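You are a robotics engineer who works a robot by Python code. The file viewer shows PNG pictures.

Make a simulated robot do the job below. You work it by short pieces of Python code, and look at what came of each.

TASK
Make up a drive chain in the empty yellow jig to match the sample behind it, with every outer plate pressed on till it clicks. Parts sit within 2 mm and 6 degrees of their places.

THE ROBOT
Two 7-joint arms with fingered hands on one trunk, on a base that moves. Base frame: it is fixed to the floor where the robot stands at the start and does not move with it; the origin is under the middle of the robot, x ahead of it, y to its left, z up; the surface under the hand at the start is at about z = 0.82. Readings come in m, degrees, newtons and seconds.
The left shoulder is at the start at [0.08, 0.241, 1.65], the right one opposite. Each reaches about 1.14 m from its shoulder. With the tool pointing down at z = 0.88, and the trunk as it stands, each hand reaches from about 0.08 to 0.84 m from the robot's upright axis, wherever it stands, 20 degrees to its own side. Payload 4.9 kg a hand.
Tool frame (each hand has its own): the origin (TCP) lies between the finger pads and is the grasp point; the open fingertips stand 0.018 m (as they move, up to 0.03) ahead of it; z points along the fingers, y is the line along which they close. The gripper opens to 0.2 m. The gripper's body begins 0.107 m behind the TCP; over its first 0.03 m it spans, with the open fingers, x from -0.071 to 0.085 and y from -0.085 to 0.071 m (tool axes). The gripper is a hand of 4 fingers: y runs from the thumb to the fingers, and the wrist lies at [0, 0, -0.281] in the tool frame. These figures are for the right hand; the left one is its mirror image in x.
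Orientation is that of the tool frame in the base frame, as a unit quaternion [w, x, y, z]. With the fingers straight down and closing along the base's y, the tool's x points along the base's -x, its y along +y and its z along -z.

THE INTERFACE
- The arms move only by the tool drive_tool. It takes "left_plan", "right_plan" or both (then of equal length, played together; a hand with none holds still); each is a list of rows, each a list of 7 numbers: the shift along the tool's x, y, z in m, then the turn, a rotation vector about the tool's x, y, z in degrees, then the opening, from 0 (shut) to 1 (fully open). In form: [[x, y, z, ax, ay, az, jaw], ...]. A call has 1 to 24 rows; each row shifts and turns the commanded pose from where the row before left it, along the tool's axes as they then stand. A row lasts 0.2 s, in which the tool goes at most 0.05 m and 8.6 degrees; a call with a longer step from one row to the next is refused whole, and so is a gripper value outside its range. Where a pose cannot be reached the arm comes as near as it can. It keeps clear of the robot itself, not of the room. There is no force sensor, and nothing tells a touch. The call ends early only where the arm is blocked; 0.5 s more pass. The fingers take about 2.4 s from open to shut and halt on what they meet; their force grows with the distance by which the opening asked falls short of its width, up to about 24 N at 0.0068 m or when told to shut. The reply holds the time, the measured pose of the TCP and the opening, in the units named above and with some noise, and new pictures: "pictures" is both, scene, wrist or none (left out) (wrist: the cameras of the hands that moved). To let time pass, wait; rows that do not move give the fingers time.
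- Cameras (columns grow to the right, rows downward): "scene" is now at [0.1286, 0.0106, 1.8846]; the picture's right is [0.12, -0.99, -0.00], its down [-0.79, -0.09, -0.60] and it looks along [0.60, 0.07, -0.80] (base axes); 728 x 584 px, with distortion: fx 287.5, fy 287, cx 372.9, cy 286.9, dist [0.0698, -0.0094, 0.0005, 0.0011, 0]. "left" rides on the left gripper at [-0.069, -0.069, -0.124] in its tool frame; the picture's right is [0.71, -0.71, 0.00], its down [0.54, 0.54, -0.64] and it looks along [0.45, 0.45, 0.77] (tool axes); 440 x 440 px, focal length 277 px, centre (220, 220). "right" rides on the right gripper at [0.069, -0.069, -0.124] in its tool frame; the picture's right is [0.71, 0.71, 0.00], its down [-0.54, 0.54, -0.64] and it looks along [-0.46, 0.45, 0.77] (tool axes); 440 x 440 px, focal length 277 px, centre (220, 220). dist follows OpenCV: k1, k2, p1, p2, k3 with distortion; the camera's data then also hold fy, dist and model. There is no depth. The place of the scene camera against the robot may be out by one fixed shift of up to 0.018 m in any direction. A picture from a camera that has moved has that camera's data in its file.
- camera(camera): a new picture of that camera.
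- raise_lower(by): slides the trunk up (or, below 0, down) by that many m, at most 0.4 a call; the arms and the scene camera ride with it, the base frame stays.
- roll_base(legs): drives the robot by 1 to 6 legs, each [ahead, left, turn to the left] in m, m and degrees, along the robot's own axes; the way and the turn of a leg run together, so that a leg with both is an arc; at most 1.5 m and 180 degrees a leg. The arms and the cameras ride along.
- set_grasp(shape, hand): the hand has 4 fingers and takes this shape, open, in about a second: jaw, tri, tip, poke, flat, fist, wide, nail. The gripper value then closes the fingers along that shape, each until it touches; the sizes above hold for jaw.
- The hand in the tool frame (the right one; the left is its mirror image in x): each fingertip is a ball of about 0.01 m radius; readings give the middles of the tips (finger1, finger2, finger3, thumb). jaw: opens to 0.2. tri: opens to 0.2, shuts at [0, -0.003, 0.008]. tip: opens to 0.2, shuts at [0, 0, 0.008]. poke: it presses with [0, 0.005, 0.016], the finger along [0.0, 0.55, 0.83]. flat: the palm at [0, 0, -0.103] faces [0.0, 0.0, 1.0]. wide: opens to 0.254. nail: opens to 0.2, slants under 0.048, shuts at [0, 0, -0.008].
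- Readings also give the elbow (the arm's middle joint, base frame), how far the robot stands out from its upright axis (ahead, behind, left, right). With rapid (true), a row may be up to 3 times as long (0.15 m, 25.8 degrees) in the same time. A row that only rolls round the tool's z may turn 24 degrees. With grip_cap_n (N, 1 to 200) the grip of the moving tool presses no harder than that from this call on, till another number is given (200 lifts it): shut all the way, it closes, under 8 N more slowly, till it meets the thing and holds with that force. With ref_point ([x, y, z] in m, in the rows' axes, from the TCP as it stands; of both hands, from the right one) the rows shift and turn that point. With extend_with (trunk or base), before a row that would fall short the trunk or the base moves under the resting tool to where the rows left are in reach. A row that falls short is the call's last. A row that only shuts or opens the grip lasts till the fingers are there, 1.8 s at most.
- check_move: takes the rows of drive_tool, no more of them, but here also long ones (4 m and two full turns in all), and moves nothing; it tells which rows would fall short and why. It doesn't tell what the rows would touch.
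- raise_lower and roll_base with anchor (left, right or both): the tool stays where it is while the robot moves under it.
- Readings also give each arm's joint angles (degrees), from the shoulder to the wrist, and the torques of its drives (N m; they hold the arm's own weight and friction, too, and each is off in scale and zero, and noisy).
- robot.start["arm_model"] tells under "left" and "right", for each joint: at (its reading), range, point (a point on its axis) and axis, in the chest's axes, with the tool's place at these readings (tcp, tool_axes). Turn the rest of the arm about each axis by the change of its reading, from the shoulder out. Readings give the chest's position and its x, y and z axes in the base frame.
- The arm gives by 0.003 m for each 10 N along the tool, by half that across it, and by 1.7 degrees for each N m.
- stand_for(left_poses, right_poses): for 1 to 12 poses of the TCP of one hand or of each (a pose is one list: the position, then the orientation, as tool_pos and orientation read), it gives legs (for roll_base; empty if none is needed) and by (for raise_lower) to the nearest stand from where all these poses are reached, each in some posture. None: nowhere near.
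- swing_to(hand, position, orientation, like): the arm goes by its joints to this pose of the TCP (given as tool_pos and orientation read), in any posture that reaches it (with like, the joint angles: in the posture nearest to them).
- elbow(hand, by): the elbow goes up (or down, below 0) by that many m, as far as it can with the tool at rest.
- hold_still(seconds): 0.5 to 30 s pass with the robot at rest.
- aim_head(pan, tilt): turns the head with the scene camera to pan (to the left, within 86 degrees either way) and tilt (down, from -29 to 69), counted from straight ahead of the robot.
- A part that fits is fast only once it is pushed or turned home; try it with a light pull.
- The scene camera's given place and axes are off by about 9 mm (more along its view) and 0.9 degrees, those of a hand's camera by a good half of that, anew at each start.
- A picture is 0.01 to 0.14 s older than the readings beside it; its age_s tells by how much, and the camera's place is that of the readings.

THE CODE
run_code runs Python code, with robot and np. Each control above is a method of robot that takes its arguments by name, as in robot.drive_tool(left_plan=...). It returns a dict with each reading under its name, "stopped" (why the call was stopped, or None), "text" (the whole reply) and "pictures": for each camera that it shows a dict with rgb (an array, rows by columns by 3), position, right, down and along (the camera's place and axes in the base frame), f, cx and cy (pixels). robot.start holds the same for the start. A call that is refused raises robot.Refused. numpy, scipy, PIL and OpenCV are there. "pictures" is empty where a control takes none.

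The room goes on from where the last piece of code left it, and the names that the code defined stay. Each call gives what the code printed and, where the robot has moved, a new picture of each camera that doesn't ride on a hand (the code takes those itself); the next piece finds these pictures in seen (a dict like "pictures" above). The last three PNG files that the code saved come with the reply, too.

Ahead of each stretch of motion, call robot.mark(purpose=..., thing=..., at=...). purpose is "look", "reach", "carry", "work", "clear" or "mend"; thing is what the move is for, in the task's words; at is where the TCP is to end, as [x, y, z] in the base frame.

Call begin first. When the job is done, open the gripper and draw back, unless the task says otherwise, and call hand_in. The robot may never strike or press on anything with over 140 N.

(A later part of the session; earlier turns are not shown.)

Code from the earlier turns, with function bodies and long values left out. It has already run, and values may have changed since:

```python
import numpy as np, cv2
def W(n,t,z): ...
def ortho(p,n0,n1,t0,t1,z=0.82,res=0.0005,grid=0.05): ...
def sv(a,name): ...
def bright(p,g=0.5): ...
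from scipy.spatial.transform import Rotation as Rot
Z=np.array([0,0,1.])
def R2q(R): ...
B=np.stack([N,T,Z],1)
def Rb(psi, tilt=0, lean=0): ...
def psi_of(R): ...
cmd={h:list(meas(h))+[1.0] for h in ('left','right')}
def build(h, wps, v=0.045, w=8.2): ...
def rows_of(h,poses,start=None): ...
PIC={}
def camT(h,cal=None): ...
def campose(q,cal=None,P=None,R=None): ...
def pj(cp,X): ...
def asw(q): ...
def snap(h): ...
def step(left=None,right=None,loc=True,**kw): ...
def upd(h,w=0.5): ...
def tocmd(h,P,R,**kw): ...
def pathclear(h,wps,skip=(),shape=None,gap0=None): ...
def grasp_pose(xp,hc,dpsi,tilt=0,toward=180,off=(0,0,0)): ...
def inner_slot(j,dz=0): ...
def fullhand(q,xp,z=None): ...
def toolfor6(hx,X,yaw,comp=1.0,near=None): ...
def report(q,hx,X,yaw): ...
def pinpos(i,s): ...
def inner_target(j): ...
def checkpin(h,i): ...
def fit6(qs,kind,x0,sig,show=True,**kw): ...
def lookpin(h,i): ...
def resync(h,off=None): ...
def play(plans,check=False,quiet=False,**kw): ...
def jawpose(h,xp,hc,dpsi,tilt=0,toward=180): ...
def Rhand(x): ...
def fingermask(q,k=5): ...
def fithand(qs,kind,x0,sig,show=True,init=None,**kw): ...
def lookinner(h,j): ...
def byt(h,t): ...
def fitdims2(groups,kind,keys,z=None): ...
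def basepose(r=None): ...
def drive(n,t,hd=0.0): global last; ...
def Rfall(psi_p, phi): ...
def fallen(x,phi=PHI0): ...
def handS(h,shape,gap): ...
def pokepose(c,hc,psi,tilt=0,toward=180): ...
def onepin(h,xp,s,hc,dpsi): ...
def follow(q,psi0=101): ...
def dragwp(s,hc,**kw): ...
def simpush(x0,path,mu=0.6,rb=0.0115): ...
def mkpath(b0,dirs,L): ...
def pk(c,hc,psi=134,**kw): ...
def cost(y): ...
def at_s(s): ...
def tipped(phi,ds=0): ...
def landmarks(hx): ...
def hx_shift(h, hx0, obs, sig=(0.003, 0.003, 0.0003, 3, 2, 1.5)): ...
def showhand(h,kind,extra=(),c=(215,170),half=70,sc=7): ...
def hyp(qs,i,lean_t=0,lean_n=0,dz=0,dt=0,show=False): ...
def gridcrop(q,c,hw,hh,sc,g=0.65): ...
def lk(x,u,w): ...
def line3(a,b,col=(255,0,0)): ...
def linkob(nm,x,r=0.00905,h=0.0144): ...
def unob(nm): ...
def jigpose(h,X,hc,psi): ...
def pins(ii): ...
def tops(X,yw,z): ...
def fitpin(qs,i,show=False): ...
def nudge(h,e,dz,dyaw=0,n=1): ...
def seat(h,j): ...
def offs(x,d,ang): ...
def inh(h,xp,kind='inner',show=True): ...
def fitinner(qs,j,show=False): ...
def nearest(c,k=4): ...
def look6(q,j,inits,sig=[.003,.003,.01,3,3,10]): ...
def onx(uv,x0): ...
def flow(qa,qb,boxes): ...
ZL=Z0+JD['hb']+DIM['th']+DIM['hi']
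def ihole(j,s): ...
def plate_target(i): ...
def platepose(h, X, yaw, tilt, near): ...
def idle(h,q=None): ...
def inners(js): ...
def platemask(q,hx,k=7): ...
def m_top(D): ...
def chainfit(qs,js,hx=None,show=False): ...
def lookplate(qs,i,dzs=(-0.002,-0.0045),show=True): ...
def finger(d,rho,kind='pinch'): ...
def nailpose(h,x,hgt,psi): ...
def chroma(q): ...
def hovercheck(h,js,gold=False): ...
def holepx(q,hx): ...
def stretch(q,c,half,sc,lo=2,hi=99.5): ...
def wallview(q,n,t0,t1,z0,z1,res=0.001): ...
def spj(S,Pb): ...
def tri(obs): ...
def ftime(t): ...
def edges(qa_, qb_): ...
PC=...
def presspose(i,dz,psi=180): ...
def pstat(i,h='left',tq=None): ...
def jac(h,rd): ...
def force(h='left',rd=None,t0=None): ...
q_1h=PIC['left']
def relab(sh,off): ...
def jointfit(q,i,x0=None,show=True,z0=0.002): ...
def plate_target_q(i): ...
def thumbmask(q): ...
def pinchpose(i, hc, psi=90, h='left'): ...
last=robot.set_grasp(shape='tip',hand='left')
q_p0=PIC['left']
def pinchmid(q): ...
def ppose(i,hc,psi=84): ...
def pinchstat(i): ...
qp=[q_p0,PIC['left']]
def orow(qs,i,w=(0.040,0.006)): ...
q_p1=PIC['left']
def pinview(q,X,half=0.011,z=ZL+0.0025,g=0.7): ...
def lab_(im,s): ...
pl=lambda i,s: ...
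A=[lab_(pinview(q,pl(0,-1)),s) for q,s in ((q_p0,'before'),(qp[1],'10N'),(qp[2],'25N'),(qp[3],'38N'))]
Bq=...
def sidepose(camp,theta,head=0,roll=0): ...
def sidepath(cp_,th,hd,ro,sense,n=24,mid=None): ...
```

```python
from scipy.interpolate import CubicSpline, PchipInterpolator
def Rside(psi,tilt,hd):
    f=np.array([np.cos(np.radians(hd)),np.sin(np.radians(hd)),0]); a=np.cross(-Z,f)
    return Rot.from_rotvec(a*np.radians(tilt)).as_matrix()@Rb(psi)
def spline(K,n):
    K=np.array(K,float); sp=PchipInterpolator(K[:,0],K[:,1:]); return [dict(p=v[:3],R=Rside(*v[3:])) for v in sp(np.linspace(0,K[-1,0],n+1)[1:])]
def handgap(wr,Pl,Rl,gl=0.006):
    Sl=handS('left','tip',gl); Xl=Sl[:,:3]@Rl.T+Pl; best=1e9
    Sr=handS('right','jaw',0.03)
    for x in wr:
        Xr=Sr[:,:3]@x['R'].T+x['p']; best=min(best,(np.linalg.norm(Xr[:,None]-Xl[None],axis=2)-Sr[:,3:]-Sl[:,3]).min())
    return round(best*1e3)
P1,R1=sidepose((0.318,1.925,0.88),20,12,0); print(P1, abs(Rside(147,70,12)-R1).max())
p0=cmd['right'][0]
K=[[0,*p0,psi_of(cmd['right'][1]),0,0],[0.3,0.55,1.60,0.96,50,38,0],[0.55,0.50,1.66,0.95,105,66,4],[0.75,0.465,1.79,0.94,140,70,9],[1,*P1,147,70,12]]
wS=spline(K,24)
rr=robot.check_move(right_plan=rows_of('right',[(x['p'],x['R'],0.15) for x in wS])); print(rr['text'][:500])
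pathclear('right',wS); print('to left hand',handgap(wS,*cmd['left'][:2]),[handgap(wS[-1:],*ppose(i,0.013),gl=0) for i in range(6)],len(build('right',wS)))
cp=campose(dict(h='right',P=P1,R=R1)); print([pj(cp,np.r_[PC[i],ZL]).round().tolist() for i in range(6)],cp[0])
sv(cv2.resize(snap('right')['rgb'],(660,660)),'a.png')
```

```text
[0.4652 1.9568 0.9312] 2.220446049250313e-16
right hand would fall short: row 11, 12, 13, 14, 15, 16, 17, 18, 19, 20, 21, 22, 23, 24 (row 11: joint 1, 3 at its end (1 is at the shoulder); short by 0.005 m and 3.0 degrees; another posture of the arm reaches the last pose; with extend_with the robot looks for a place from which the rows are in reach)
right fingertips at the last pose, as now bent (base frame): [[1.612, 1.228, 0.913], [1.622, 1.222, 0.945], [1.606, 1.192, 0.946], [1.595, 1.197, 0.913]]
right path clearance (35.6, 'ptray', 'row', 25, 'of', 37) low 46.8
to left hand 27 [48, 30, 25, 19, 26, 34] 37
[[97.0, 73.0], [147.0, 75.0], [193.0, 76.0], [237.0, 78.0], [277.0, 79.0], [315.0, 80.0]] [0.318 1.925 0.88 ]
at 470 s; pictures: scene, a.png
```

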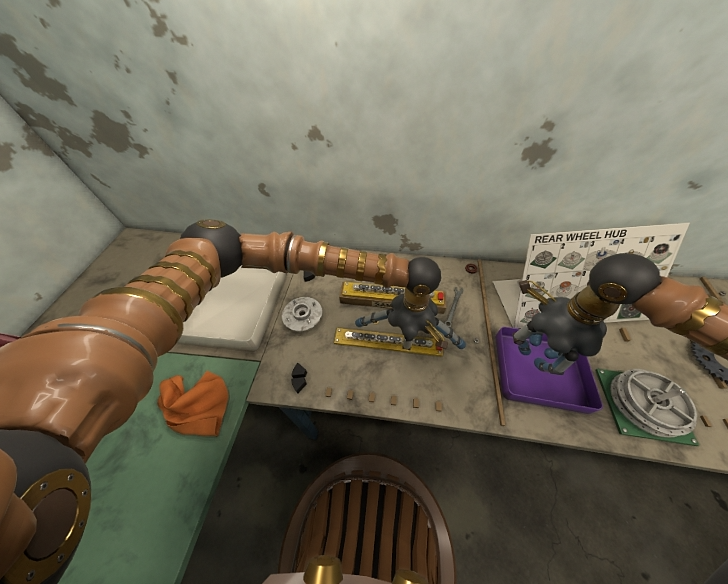

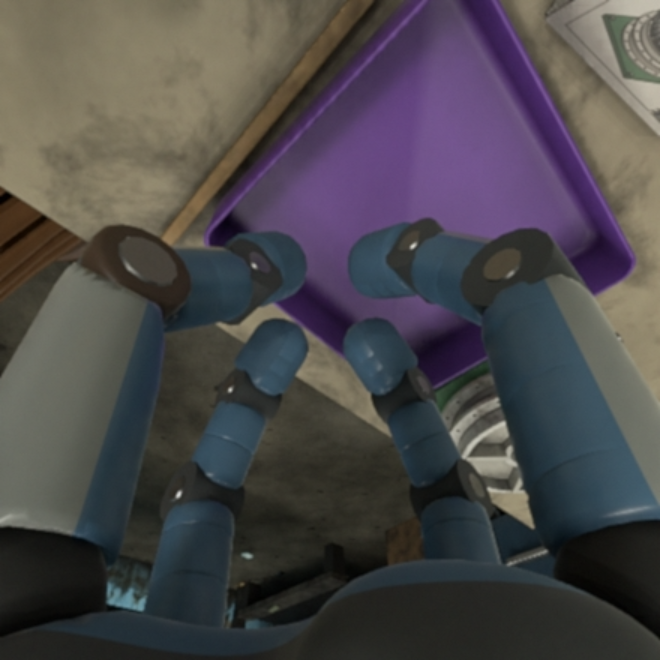

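```python
sv(robot.start['pictures']['scene']['rgb'],'a.png')
ps0=psi_of(cmd['right'][1]); good=[]
for nm,K in {
 'a':[[0,*p0,ps0,0,0],[0.35,0.53,1.70,0.93,50,25,5],[0.7,0.48,1.83,0.92,105,50,10],[1,*P1,147,70,12]],
 'b':[[0,*p0,ps0,0,0],[0.3,0.50,1.72,0.93,45,10,5],[0.65,0.45,1.87,0.90,100,35,10],[1,*P1,147,70,12]],
 'c':[[0,*p0,ps0,0,0],[0.3,0.48,1.73,0.92,45,5,5],[0.6,0.44,1.90,0.89,100,25,10],[1,*P1,147,70,12]],
 'd':[[0,*p0,ps0,0,0],[0.35,0.54,1.68,0.93,50,32,5],[0.7,0.485,1.81,0.92,105,58,10],[1,*P1,147,70,12]],
 }.items():
    w=spline(K,24); rr=robot.check_move(right_plan=rows_of('right',[(x['p'],x['R'],0.15) for x in w])); print(nm,rr['text'].split('\n')[0][:260])
    pathclear('right',w); print('to left hand',handgap(w,*cmd['left'][:2]),len(build('right',w))); good.append((nm,K))
```

```text
a right hand would fall short: row 15, 16, 17, 18, 19, 20 (row 15: joint 3, 4 at its end (1 is at the shoulder); short by 0.008 m and 3.0 degrees; another posture of the arm reaches the last pose; with extend_with the robot looks for a place from which the rows 
right path clearance (38.9, 'ptray', 'row', 7, 'of', 24) low 46.8
to left hand 2 24
b right hand would fall short: row 19, 20, 21, 22, 23 (row 19: joint 3 at its end (1 is at the shoulder); short by 0.012 m and 7.0 degrees; another posture of the arm reaches the last pose; with extend_with the robot looks for a place from which the rows are in 
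right path clearance (40.6, 'wood1', 'row', 16, 'of', 24) low 46.8
to left hand 9 24
c right hand would fall short: row 22, 23, 24 (row 22: joint 3 at its end (1 is at the shoulder); short by 0.009 m and 7.0 degrees; another posture of the arm reaches the last pose; with extend_with the robot looks for a place from which the rows are in reach)
right path clearance (30.9, 'wood1', 'row', 19, 'of', 28) low 41.8
to left hand 6 28
d right hand would fall short: row 14, 15, 16, 17, 18, 19 (row 14: joint 3 at its end (1 is at the shoulder); short by 0.021 m and 7.0 degrees; another posture of the arm reaches the last pose; with extend_with the robot looks for a place from which the rows are
right path clearance (32.9, 'ptray', 'row', 8, 'of', 24) low 46.8
to left hand 13 24
at 470 s; pictures: scene, a.png
```

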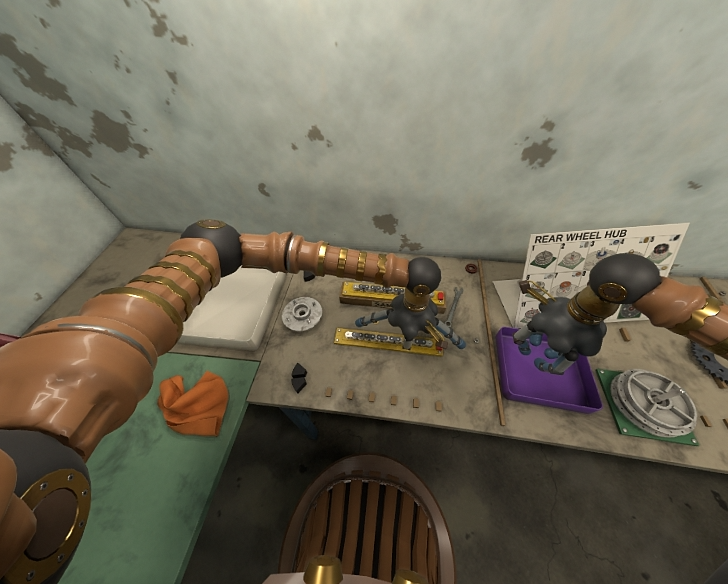

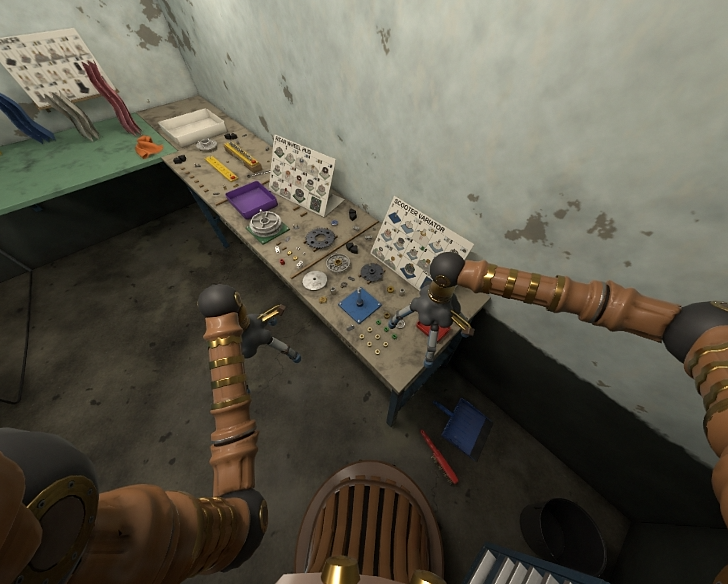

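```python
import time
rng=np.random.default_rng(0); cands=[]
for it in range(400):
    hd=rng.uniform(20,55); th=rng.uniform(18,32); ro=rng.choice([0,0,20,45]); az=np.radians(hd+rng.uniform(-22,8)); D=rng.uniform(0.22,0.30); zc=rng.uniform(0.868,0.89)
    tgt=np.r_[PC[1]]; cp_=np.r_[tgt-D*np.array([np.cos(az),np.sin(az)]),zc]
    P,R=sidepose(cp_,th,hd,ro); cp=campose(dict(h='right',P=P,R=R)); uv=np.array([pj(cp,np.r_[PC[i],ZL]) for i in range(6)])
    if uv.min()<30 or uv[:,0].max()>415 or uv[:,1].max()>140: continue
    g=min(handgap([dict(p=P,R=R)],*ppose(i,hc),gl=0) for i in range(6) for hc in (0.013,0.027))
    if g<20: continue
    res=np.mean([np.linalg.norm(pj(cp,np.r_[PC[i],ZL+0.001])-uv[i]) for i in range(6)]); r0=np.linalg.norm(pj(cp,np.r_[PC[0],ZL+0.001])-uv[0])
    cands.append((res,r0,hd,th,ro,cp_,P,g))
cands.sort(key=lambda a:-a[0]); print(len(cands)); ok=[]; t0=time.time()
for c in cands[:30]:
    res,r0,hd,th,ro,cp_,P,g=c
    psi=135+hd-ro
    assert abs(Rside(psi,90-th,hd)-sidepose(cp_,th,hd,ro)[1]).max()<1e-6 or abs(Rside(135+hd+ro,90-th,hd)-sidepose(cp_,th,hd,ro)[1]).max()<1e-6
    if abs(Rside(psi,90-th,hd)-sidepose(cp_,th,hd,ro)[1]).max()>1e-6: psi=135+hd+ro
    for dz,dn,ft in ((-0.03,-0.01,0.45),(-0.035,-0.02,0.3)):
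        mid=(p0+P)/2+[dn,0,dz]
        K=[[0,*p0,ps0,0,hd],[0.5,*mid,psi/2,(90-th)*ft,hd],[1,*P,psi,90-th,hd]]; w=spline(K,24)
        hg=handgap(w,*cmd['left'][:2])
        if hg<12: continue
        tx=robot.check_move(right_plan=rows_of('right',[(x['p'],x['R'],0.15) for x in w]))['text'].split('\n')[0]
        print('%.2f %.2f hd %.0f th %.0f ro %d'%(res,r0,hd,th,ro),cp_.round(3),g,hg,tx[:120])
        if 'every row' in tx: ok.append((c,K)); break
    if time.time()-t0>50: break
```

```text
35
1.17 1.40 hd 31 th 19 ro 0 [0.326 1.821 0.874] 23 17 right hand would fall short: row 17, 18, 19, 20, 21, 22, 23, 24 (row 17: joint 3, 4 at its end (1 is at the shoulder); s
1.17 1.40 hd 31 th 19 ro 0 [0.326 1.821 0.874] 23 12 right hand would fall short: row 16, 17, 19, 20, 21, 22, 23, 24 (row 16: joint 4 at its end (1 is at the shoulder); shor
1.16 1.38 hd 28 th 18 ro 0 [0.284 1.885 0.873] 55 21 right hand would fall short: row 11, 12, 13, 14, 15, 16, 17, 22, 23 (row 11: joint 4 at its end (1 is at the shoulder); 
1.16 1.38 hd 28 th 18 ro 0 [0.284 1.885 0.873] 55 16 right hand would fall short: row 12, 13, 14, 15, 16, 17, 18, 19 (row 12: joint 4 at its end (1 is at the shoulder); shor
1.15 1.53 hd 54 th 18 ro 0 [0.347 1.756 0.883] 21 31 right hand would fall short: row 21, 22, 23, 24 (row 21: joint 1, 3 at its end (1 is at the shoulder); short by 0.01 m a
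1.15 1.53 hd 54 th 18 ro 0 [0.347 1.756 0.883] 21 31 right hand would fall short: row 22, 23, 24 (row 22: joint 1, 3 at its end (1 is at the shoulder); short by 0.013 m and 
1.15 1.48 hd 42 th 22 ro 0 [0.314 1.822 0.888] 37 20 right hand would fall short: row 18, 19, 20, 21, 22, 23, 24 (row 18: joint 3, 4 at its end (1 is at the shoulder); short
1.15 1.48 hd 42 th 22 ro 0 [0.314 1.822 0.888] 37 16 right hand would fall short: row 15, 16, 17, 18, 19, 20, 21, 22, 23, 24 (row 15: joint 4 at its end (1 is at the shoulde
1.15 1.28 hd 32 th 18 ro 20 [0.31  1.827 0.889] 23 25 right hand would fall short: row 17, 18, 19, 20, 21, 22, 23, 24 (row 17: joint 1, 3, 4 at its end (1 is at the shoulder)
1.15 1.28 hd 32 th 18 ro 20 [0.31  1.827 0.889] 23 24 right hand would fall short: row 15, 16, 17, 20, 21, 22, 23, 24 (row 15: joint 4 at its end (1 is at the shoulder); shor
1.12 1.45 hd 47 th 19 ro 0 [0.326 1.787 0.876] 36 33 right hand would fall short: row 19, 20, 21, 22, 23, 24 (row 19: joint 1, 3 at its end (1 is at the shoulder); short by 
1.12 1.45 hd 47 th 19 ro 0 [0.326 1.787 0.876] 36 27 right hand would fall short: row 20, 21, 22, 23, 24 (row 20: joint 1, 3, 4 at its end (1 is at the shoulder); short by 0
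1.11 1.28 hd 23 th 18 ro 0 [0.287 1.866 0.874] 50 27 right hand would fall short: row 11, 12, 13, 14, 15, 16, 17, 18, 19 (row 11: joint 4 at its end (1 is at the shoulder); 
1.11 1.28 hd 23 th 18 ro 0 [0.287 1.866 0.874] 50 21 right hand would fall short: row 12, 13, 14, 15, 16, 17, 18, 19, 20 (row 12: joint 4 at its end (1 is at the shoulder); 
1.06 1.21 hd 23 th 20 ro 0 [0.303 1.82  0.876] 38 31 right hand would fall short: row 13, 14, 15, 17, 19, 20, 21, 22, 23, 24 (row 13: joint 4 at its end (1 is at the shoulde
1.06 1.21 hd 23 th 20 ro 0 [0.303 1.82  0.876] 38 26 right hand would fall short: row 14, 15, 16, 17, 18, 19, 20, 23, 24 (row 14: joint 4 at its end (1 is at the shoulder); 
1.06 1.16 hd 30 th 21 ro 20 [0.33  1.761 0.871] 25 46 right hand would fall short: row 19, 20, 21, 22, 23, 24 (row 19: joint 1, 3 at its end (1 is at the shoulder); short by 
1.06 1.16 hd 30 th 21 ro 20 [0.33  1.761 0.871] 25 46 right hand would fall short: row 20, 21, 22, 23, 24 (row 20: joint 1, 3 at its end (1 is at the shoulder); short by 0.00
1.06 1.33 hd 42 th 23 ro 0 [0.329 1.795 0.872] 27 23 right hand would fall short: row 19, 20, 21, 22, 23, 24 (row 19: joint 1, 3 at its end (1 is at the shoulder); short by 
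1.06 1.33 hd 42 th 23 ro 0 [0.329 1.795 0.872] 27 18 right hand would fall short: row 20, 21, 22, 23, 24 (row 20: joint 3, 4 at its end (1 is at the shoulder); short by 0.01
1.05 1.28 hd 34 th 26 ro 0 [0.302 1.847 0.884] 40 13 right hand would fall short: row 17, 18, 19, 20, 21, 22, 23, 24 (row 17: joint 3, 4 at its end (1 is at the shoulder); s
1.05 1.31 hd 40 th 24 ro 0 [0.323 1.799 0.882] 27 22 right hand would fall short: row 18, 19, 20, 21, 22, 23, 24 (row 18: joint 1, 3, 4 at its end (1 is at the shoulder); sh
1.05 1.31 hd 40 th 24 ro 0 [0.323 1.799 0.882] 27 18 right hand would fall short: row 20, 21, 22, 23, 24 (row 20: joint 3, 4 at its end (1 is at the shoulder); short by 0.01
1.05 1.23 hd 28 th 23 ro 0 [0.295 1.851 0.877] 46 19 right hand would fall short: row 13, 14, 16, 18, 19, 20, 21, 22, 23, 24 (row 13: joint 4 at its end (1 is at the shoulde
1.05 1.23 hd 28 th 23 ro 0 [0.295 1.851 0.877] 46 15 right hand would fall short: row 14, 15, 16, 17, 19, 22, 23, 24 (row 14: joint 4 at its end (1 is at the shoulder); shor
1.05 1.29 hd 40 th 19 ro 0 [0.315 1.786 0.869] 41 39 right hand would fall short: row 17, 18, 19, 20, 21, 22, 23, 24 (row 17: joint 1, 3 at its end (1 is at the shoulder); s
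1.05 1.29 hd 40 th 19 ro 0 [0.315 1.786 0.869] 41 34 right hand would fall short: row 19, 20, 21, 22, 23, 24 (row 19: joint 1, 3, 4 at its end (1 is at the shoulder); short 
1.04 1.10 hd 23 th 24 ro 20 [0.304 1.839 0.872] 39 27 right hand would fall short: row 17, 18, 19, 20, 21, 22, 23, 24 (row 17: joint 3, 4 at its end (1 is at the shoulder); s
1.04 1.10 hd 23 th 24 ro 20 [0.304 1.839 0.872] 39 23 right hand would fall short: row 19, 20, 21, 22, 23, 24 (row 19: joint 3, 4 at its end (1 is at the shoulder); short by 
1.03 1.18 hd 36 th 23 ro 20 [0.32  1.804 0.878] 23 25 right hand would fall short: row 19, 20, 21, 22, 23, 24 (row 19: joint 1, 3 at its end (1 is at the shoulder); short by 
1.03 1.18 hd 36 th 23 ro 20 [0.32  1.804 0.878] 23 21 right hand would fall short: row 20, 21, 22, 23, 24 (row 20: joint 3 at its end (1 is at the shoulder); short by 0.009 m
1.02 1.24 hd 34 th 27 ro 0 [0.306 1.845 0.875] 38 12 right hand would fall short: row 17, 18, 19, 20, 21, 22, 23, 24 (row 17: joint 3, 4 at its end (1 is at the shoulder); s
1.00 1.20 hd 32 th 24 ro 0 [0.299 1.824 0.876] 45 26 right hand would fall short: row 17, 18, 19, 20, 21, 22, 23, 24 (row 17: joint 3, 4 at its end (1 is at the shoulder); s
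1.00 1.20 hd 32 th 24 ro 0 [0.299 1.824 0.876] 45 21 right hand would fall short: row 15, 16, 17, 19, 21, 22, 23, 24 (row 15: joint 4 at its end (1 is at the shoulder); shor
at 470 s; pictures: scene
```

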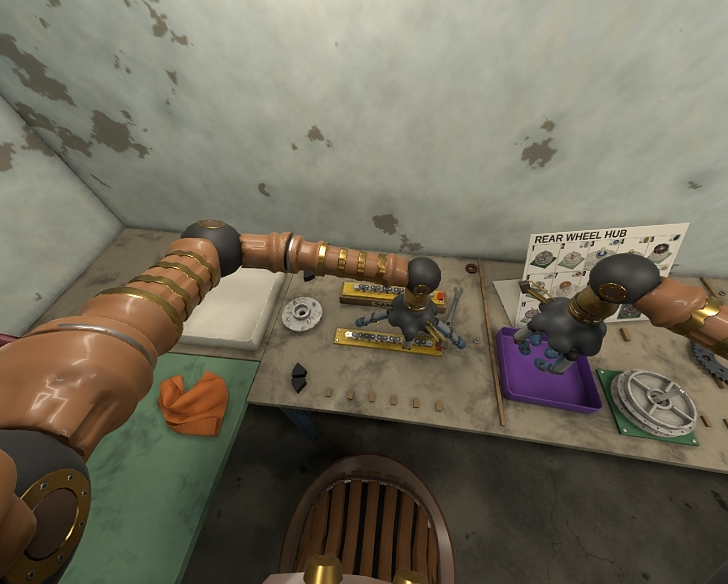

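```python
upd('left',0.6); tq0=np.array(last['left_joint torques']); DP=np.array([0.0,0.0003,0])
P1,R=ppose(1,0.019); P2,_=ppose(1,0.011)
robot.mark(purpose='work',thing='gold outer plate',at=list(W(*ppose(1,0.014)[0])))
step(left=[tocmd('left',P1,R,n=4,g=0.0),tocmd('left',P2,R,n=3,g=0.0)],grip_cap_n=6)
qg=[q_p1,PIC['left']]; pinchstat(1)
o=orow(qg,1); sv(np.vstack([np.hstack(o),np.hstack([cv2.resize(pinview(q,pl(1,-1)),(760,760)) for q in qg])]),'a.png')
```

```text
t 471.4 chest z 1.4147
left p [0.5813 1.9232 0.8692] err mm [0.8 0.1 4.4] psi 84.3 rot err [-0.25  0.14  0.66] gap 0.0 q [21.1, 66.9, -105.6, 104.1, 63.2, -81.3, 82.0]
    tips [[-0.1228, 0.0, 0.0027], [0.0003, 0.0071, 0.0082], [0.1229, 0.0004, 0.0029], [-0.0009, -0.0078, 0.0093]]
left located n 258 med 0.20 corr [-1.4  -0.97 -0.05  0.13  0.   -0.14] P [0.5803 1.9219 0.8684] P-cmd [-0.31 -1.22  3.63] [-0.13  0.16  0.44]
mid vs plate [1.  0.1] tips over inner top 14.66 TCP 23.41 gives 4.4 mm = 15 N torque force [ -1.4   0.2 -12.5] tips [[0.3, 7.1, 8.2], [-0.9, -7.8, 9.3]] idle [2.7 2.9]
at 472 s; pictures: scene, a.png
```

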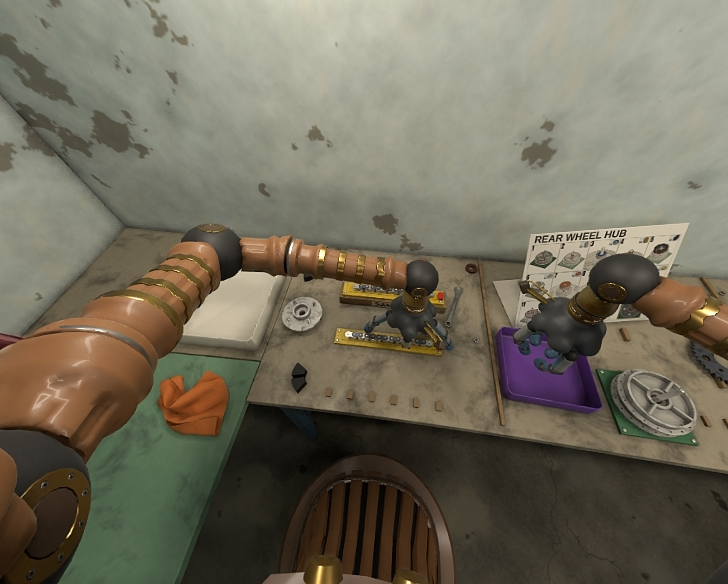

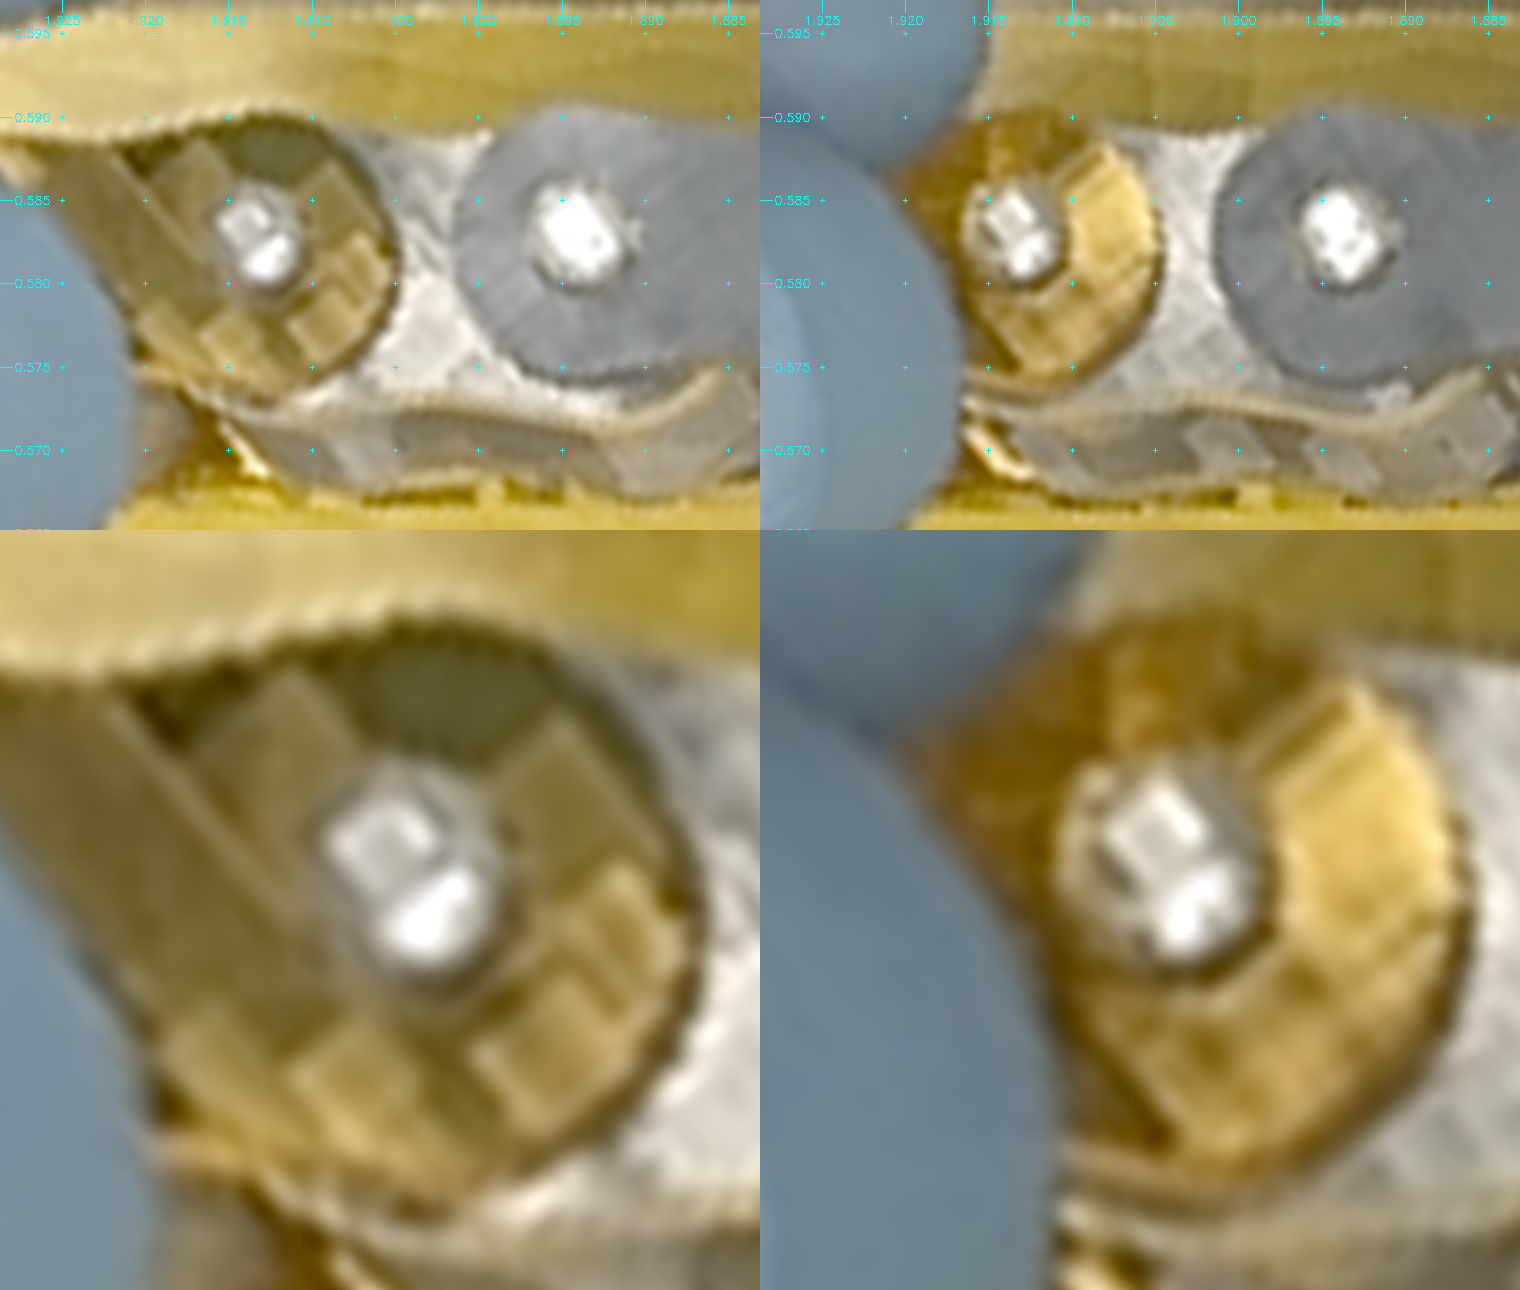

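```python
DP=np.array([-0.0007,0.0003,0])
P2,R=ppose(1,-0.001)
step(left=[tocmd('left',P2,R,n=4,g=0.0)])
qg.append(PIC['left']); pinchstat(1)
o=orow(qg[1:],1); sv(np.vstack([np.hstack(o),np.hstack([cv2.resize(pinview(q,pl(1,-1)),(760,760)) for q in qg[1:]])]),'a.png')
```

```text
t 474.0 chest z 1.4144
left p [0.5813 1.9231 0.8682] err mm [ 1.4  0.  15.4] psi 84.2 rot err [-0.37 -0.31  0.51] gap 0.0 q [21.2, 66.6, -105.6, 103.9, 62.7, -81.2, 82.0]
    tips [[-0.1166, -0.0004, 0.0057], [0.0003, 0.0063, 0.0068], [0.1159, 0.0, 0.0055], [-0.0003, -0.0087, 0.0093]]
left located n 397 med 0.16 corr [-1.53 -0.47 -0.6   0.08  0.1  -0.08] P [0.5802 1.9216 0.8672] P-cmd [ 0.3  -1.49 14.36] [-0.3  -0.19  0.49]
mid vs plate [0.2 0.2] tips over inner top 14.09 TCP 22.14 gives 15.1 mm = 50 N torque force [ -1.9  -2.5 -41.1] tips [[0.3, 6.3, 6.8], [-0.3, -8.7, 9.3]] idle [5.7 5.5]
at 474 s; pictures: scene, a.png
```

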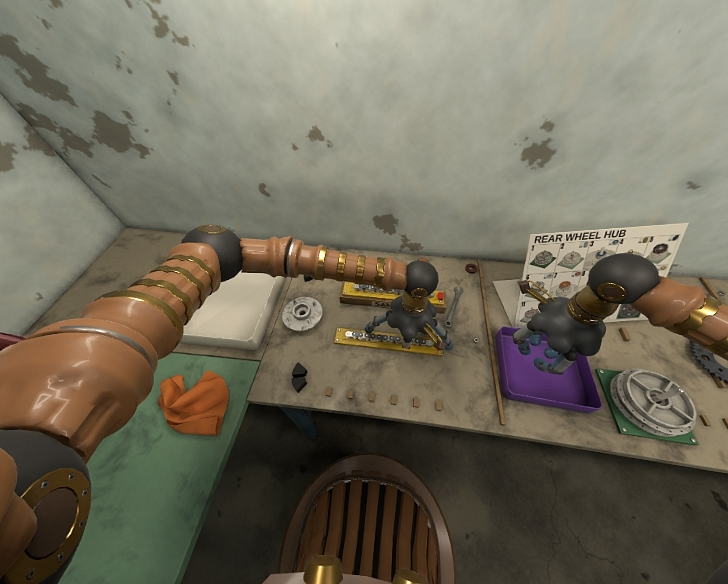

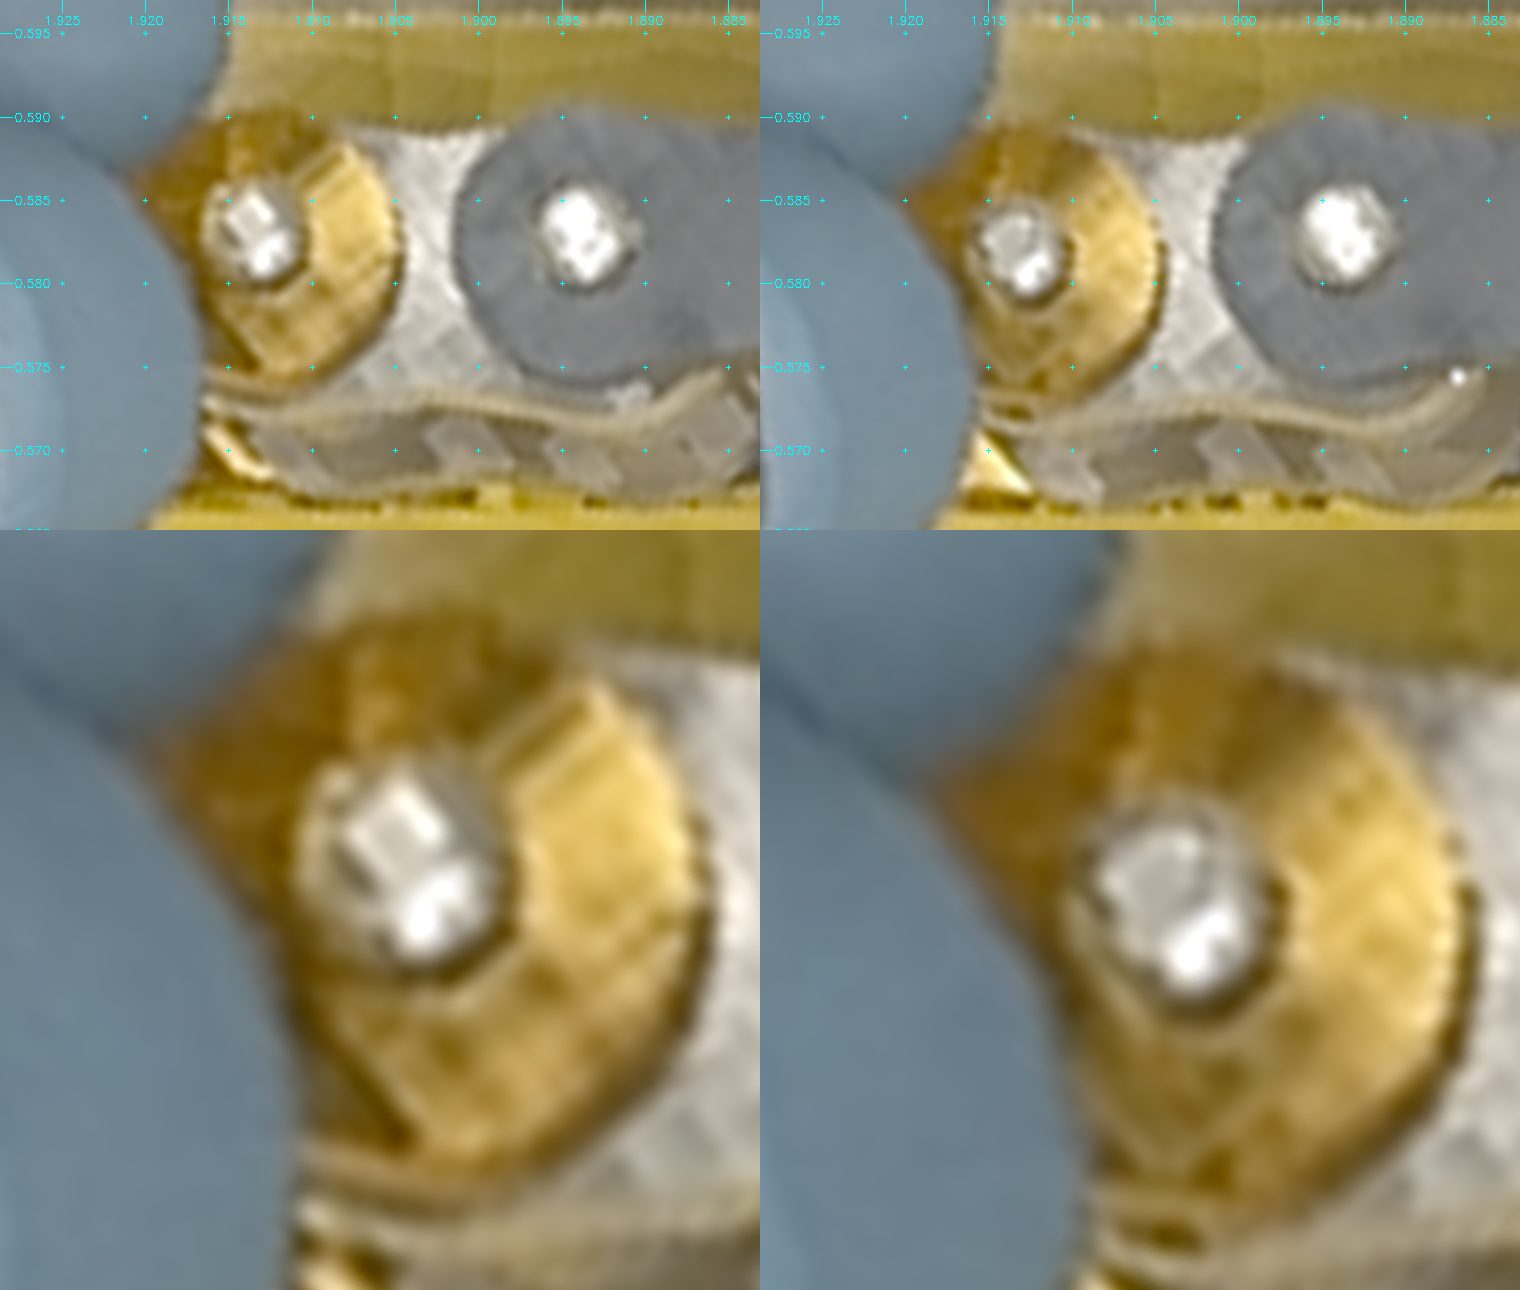

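```python
DP=np.array([0.0,0.0003,0])
Pa,R=ppose(1,0.019); Pb,_=ppose(1,0.026); Pc,_=ppose(2,0.026); Pd,_=ppose(2,0.022)
robot.mark(purpose='reach',thing='outer plate',at=list(W(*Pd)))
step(left=[tocmd('left',Pa,R,n=2),tocmd('left',Pb,R,n=1),tocmd('left',Pc,R,n=3),tocmd('left',Pd,R,n=1)])
q2=[PIC['left']]; pinchstat(2)
ims=[ortho(asw(bright(q,0.7)),0.565,0.597,1.880,1.970,z=ZL,res=0.00006,grid=0.005)[:530,:1500] for q in (q_p1,q2[0])]
sv(np.vstack(ims),'a.png')
```

```text
t 476.3 chest z 1.4149
left p [0.5799 1.962  0.8745] err mm [ 0.   0.6 -1.3] psi 84.2 rot err [-0.14  0.35  0.51] gap 0.0 q [26.3, 68.1, -107.4, 108.0, 63.4, -81.1, 80.9]
    tips [[-0.1153, -0.0003, 0.0064], [-0.0004, 0.0081, 0.0083], [0.1159, 0.0, 0.0055], [-0.0006, -0.0076, 0.0085]]
left located n 196 med 0.22 corr [-1.26 -0.39 -0.43 -0.04  0.05 -0.03] P [0.5786 1.9608 0.8746] P-cmd [-1.3  -0.6  -1.21] [-0.22  0.36  0.46]
mid vs plate [0.6 0.5] tips over inner top 21.16 TCP 29.57 gives -0.4 mm = -1 N torque force [-0.5 -0.2 -3.5] tips [[-0.4, 8.1, 8.3], [-0.6, -7.6, 8.5]] idle [6.4 5.5]
at 476 s; pictures: scene, a.png
```

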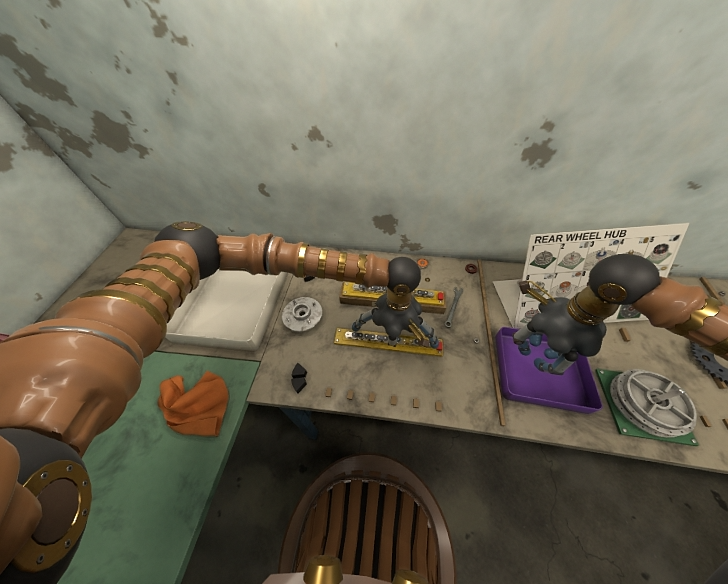

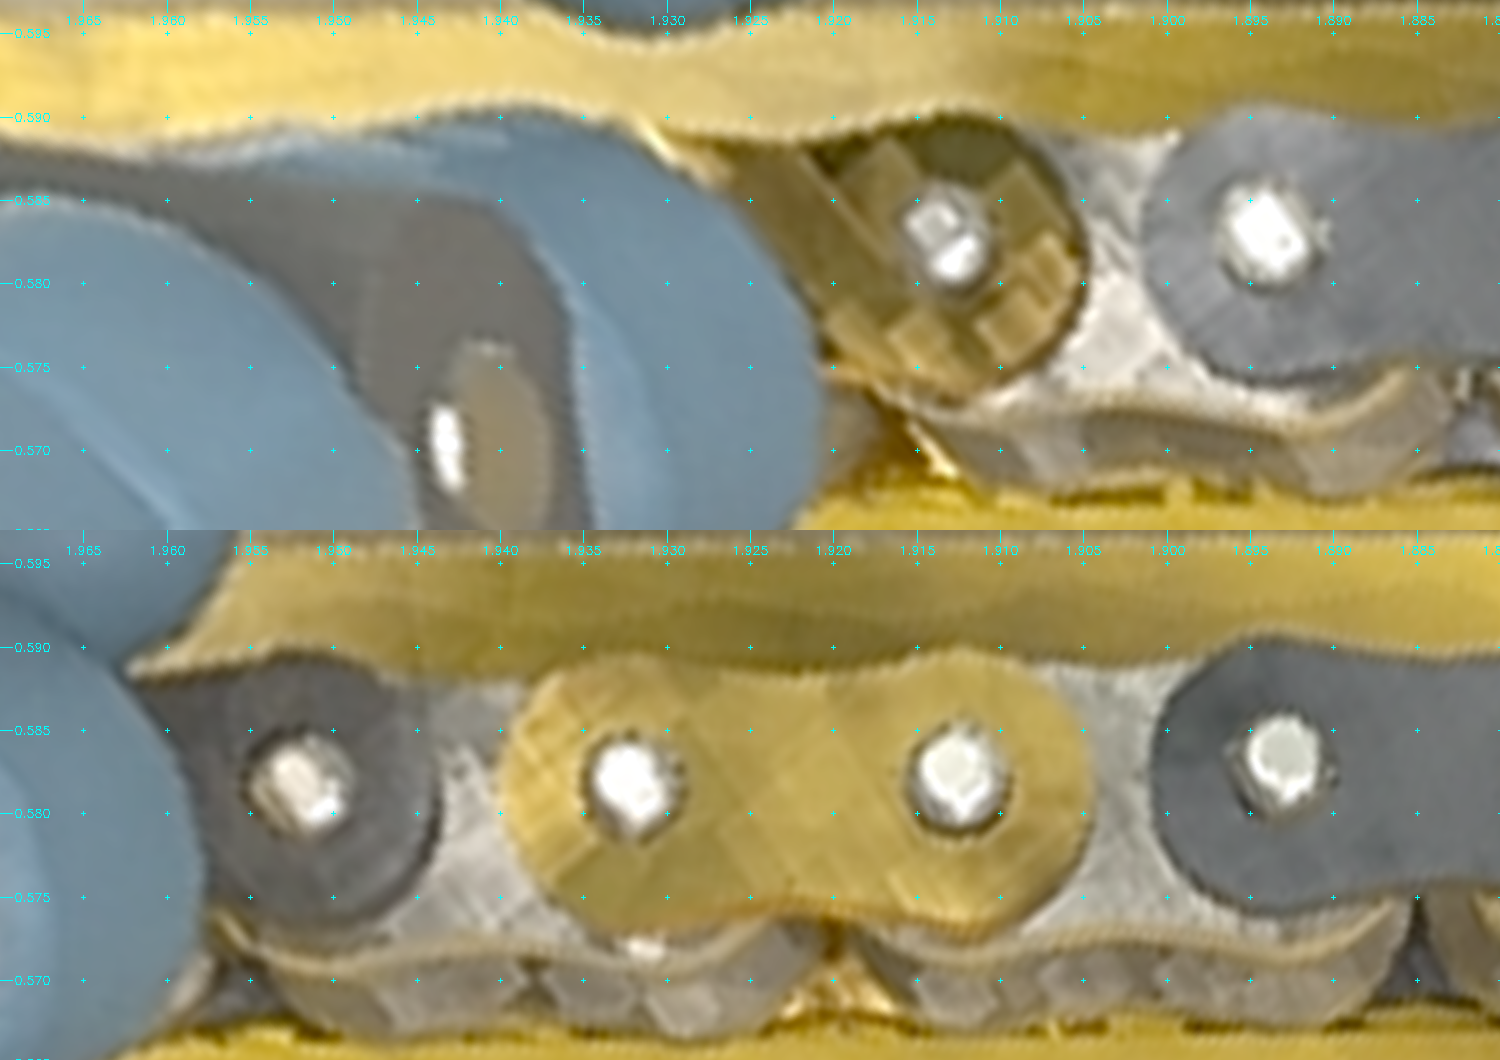

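```python
upd('left',0.5); tq0=np.array(last['left_joint torques']); DP=np.array([-0.0004,0.0,0])
P2,R=ppose(2,0.012)
robot.mark(purpose='work',thing='outer plate',at=list(W(*ppose(2,0.014)[0])))
step(left=[tocmd('left',P2,R,n=4)])
q2.append(PIC['left']); pinchstat(2)
o=orow(q2,2); sv(np.vstack([np.hstack(o),np.hstack([cv2.resize(pinview(q,pl(2,-1)),(760,760)) for q in q2])]),'a.png')
```

```text
t 477.3 chest z 1.4151
left p [0.5783 1.9604 0.8681] err mm [-1.  -0.3  2.1] psi 84.2 rot err [-0.49  0.26  0.57] gap 0.0 q [26.2, 67.5, -107.7, 107.4, 62.7, -80.7, 80.9]
    tips [[-0.1153, -0.0003, 0.0064], [-0.0008, 0.0076, 0.0084], [0.1159, 0.0, 0.0055], [-0.0006, -0.0076, 0.0085]]
left located n 292 med 0.16 corr [-1.13 -0.35 -0.1   0.    0.05 -0.03] P [0.5783 1.9594 0.8681] P-cmd [-0.97 -1.3   2.09] [-0.44  0.26  0.55]
mid vs plate [ 0.1 -1.1] tips over inner top 14.64 TCP 23.09 gives 3.1 mm = 10 N torque force [-1.5 -0.5 -8.6] tips [[-0.8, 7.6, 8.4], [-0.6, -7.6, 8.5]] idle [6.4 5.5]
at 477 s; pictures: scene, a.png
```

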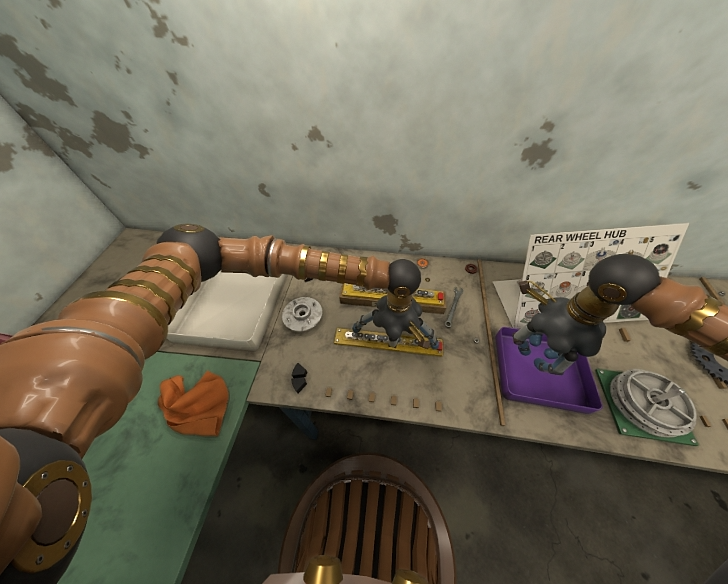

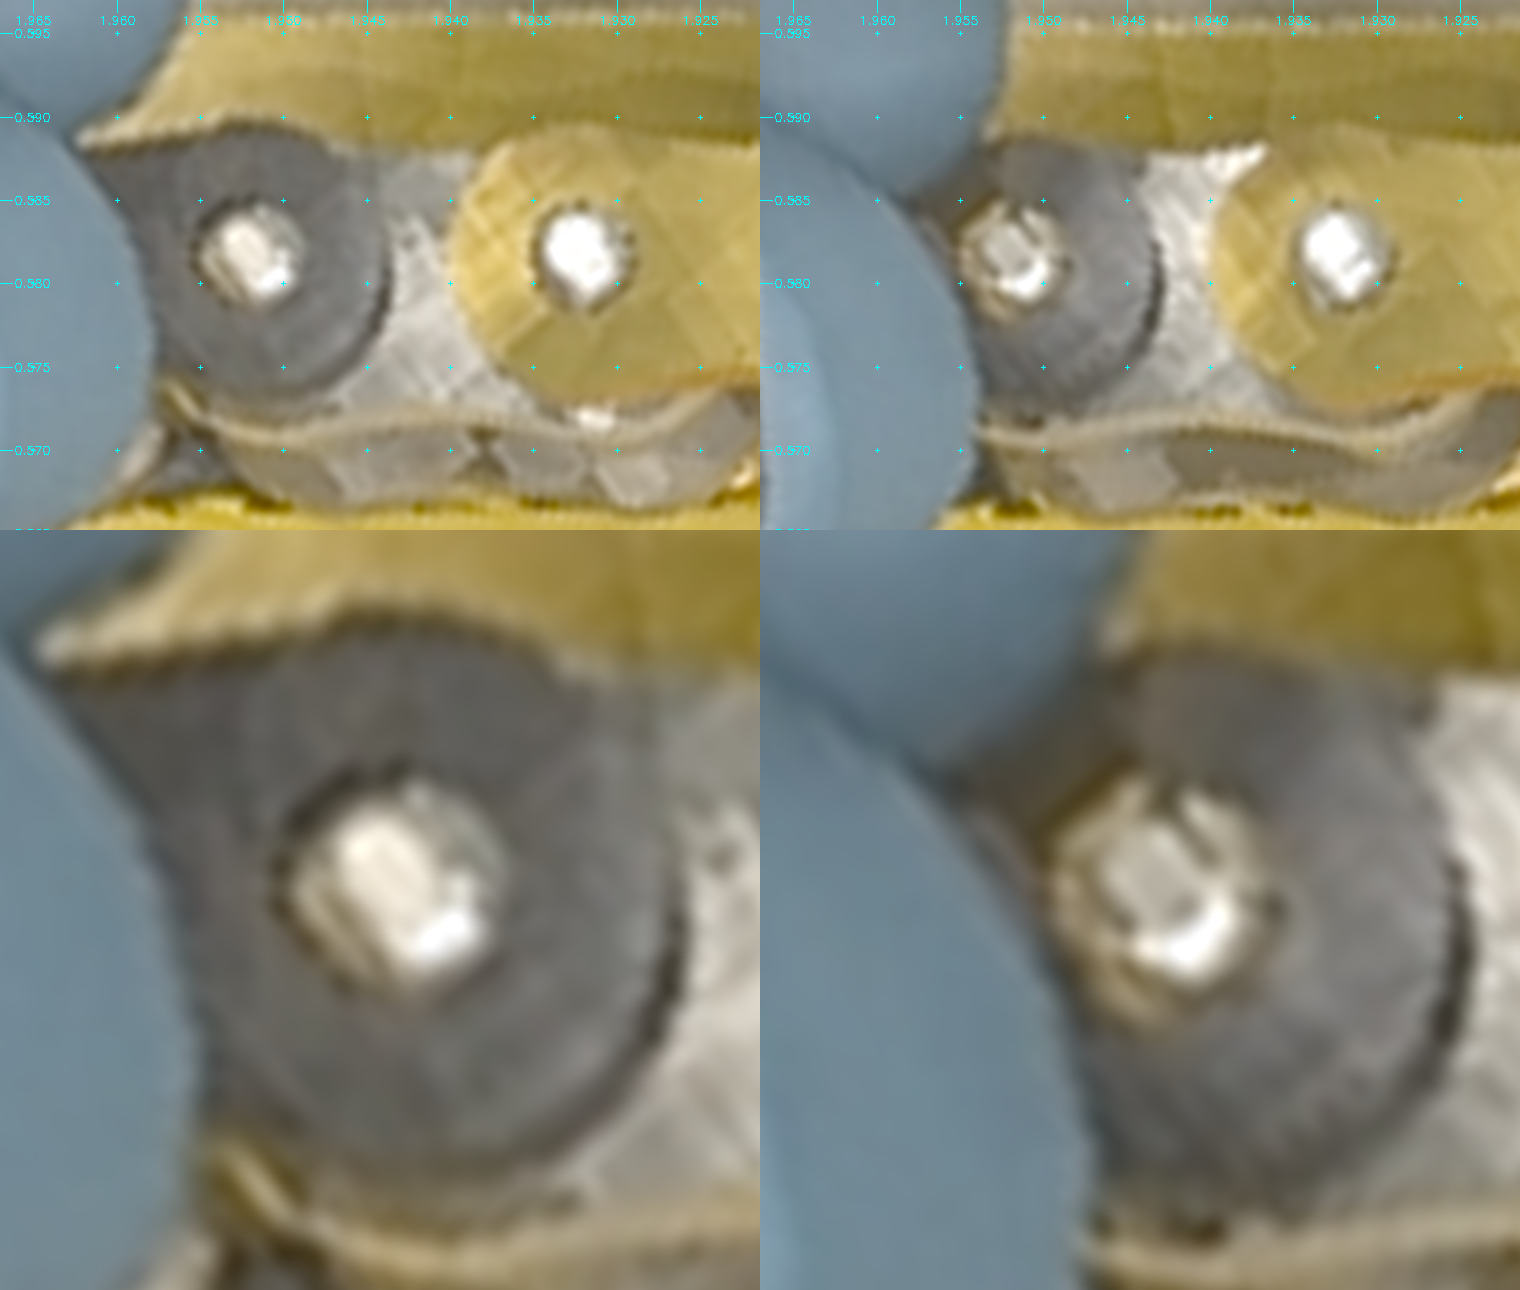

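```python
DP=np.array([0.0,0.0006,0])
P2,R=ppose(2,0.001)
step(left=[tocmd('left',P2,R,n=4)])
q2.append(PIC['left']); pinchstat(2)
o=orow(q2[1:],2); sv(np.vstack([np.hstack(o),np.hstack([cv2.resize(pinview(q,pl(2,-1)),(760,760)) for q in q2[1:]])]),'a.png')
```

```text
t 478.5 chest z 1.4156
left p [0.5805 1.9588 0.8665] err mm [ 0.8 -2.5 11.5] psi 83.8 rot err [-0.14 -0.06  0.21] gap 0.0 q [25.9, 67.4, -107.8, 106.9, 62.4, -80.7, 80.3]
    tips [[-0.1153, -0.0003, 0.0064], [-0.0001, 0.0061, 0.0072], [0.1159, 0.0, 0.0055], [0.0004, -0.0079, 0.0092]]
left located n 431 med 0.12 corr [-1.8   0.69 -0.14 -0.06  0.08 -0.02] P [0.5791 1.9594 0.8669] P-cmd [-0.61 -1.94 11.87] [-0.22 -0.04  0.14]
mid vs plate [ 0.1 -0.1] tips over inner top 13.67 TCP 21.87 gives 12.9 mm = 43 N torque force [  2.   -1.1 -31.8] tips [[-0.1, 6.1, 7.2], [0.4, -7.9, 9.2]] idle [6.4 5.5]
at 479 s; pictures: scene, a.png
```

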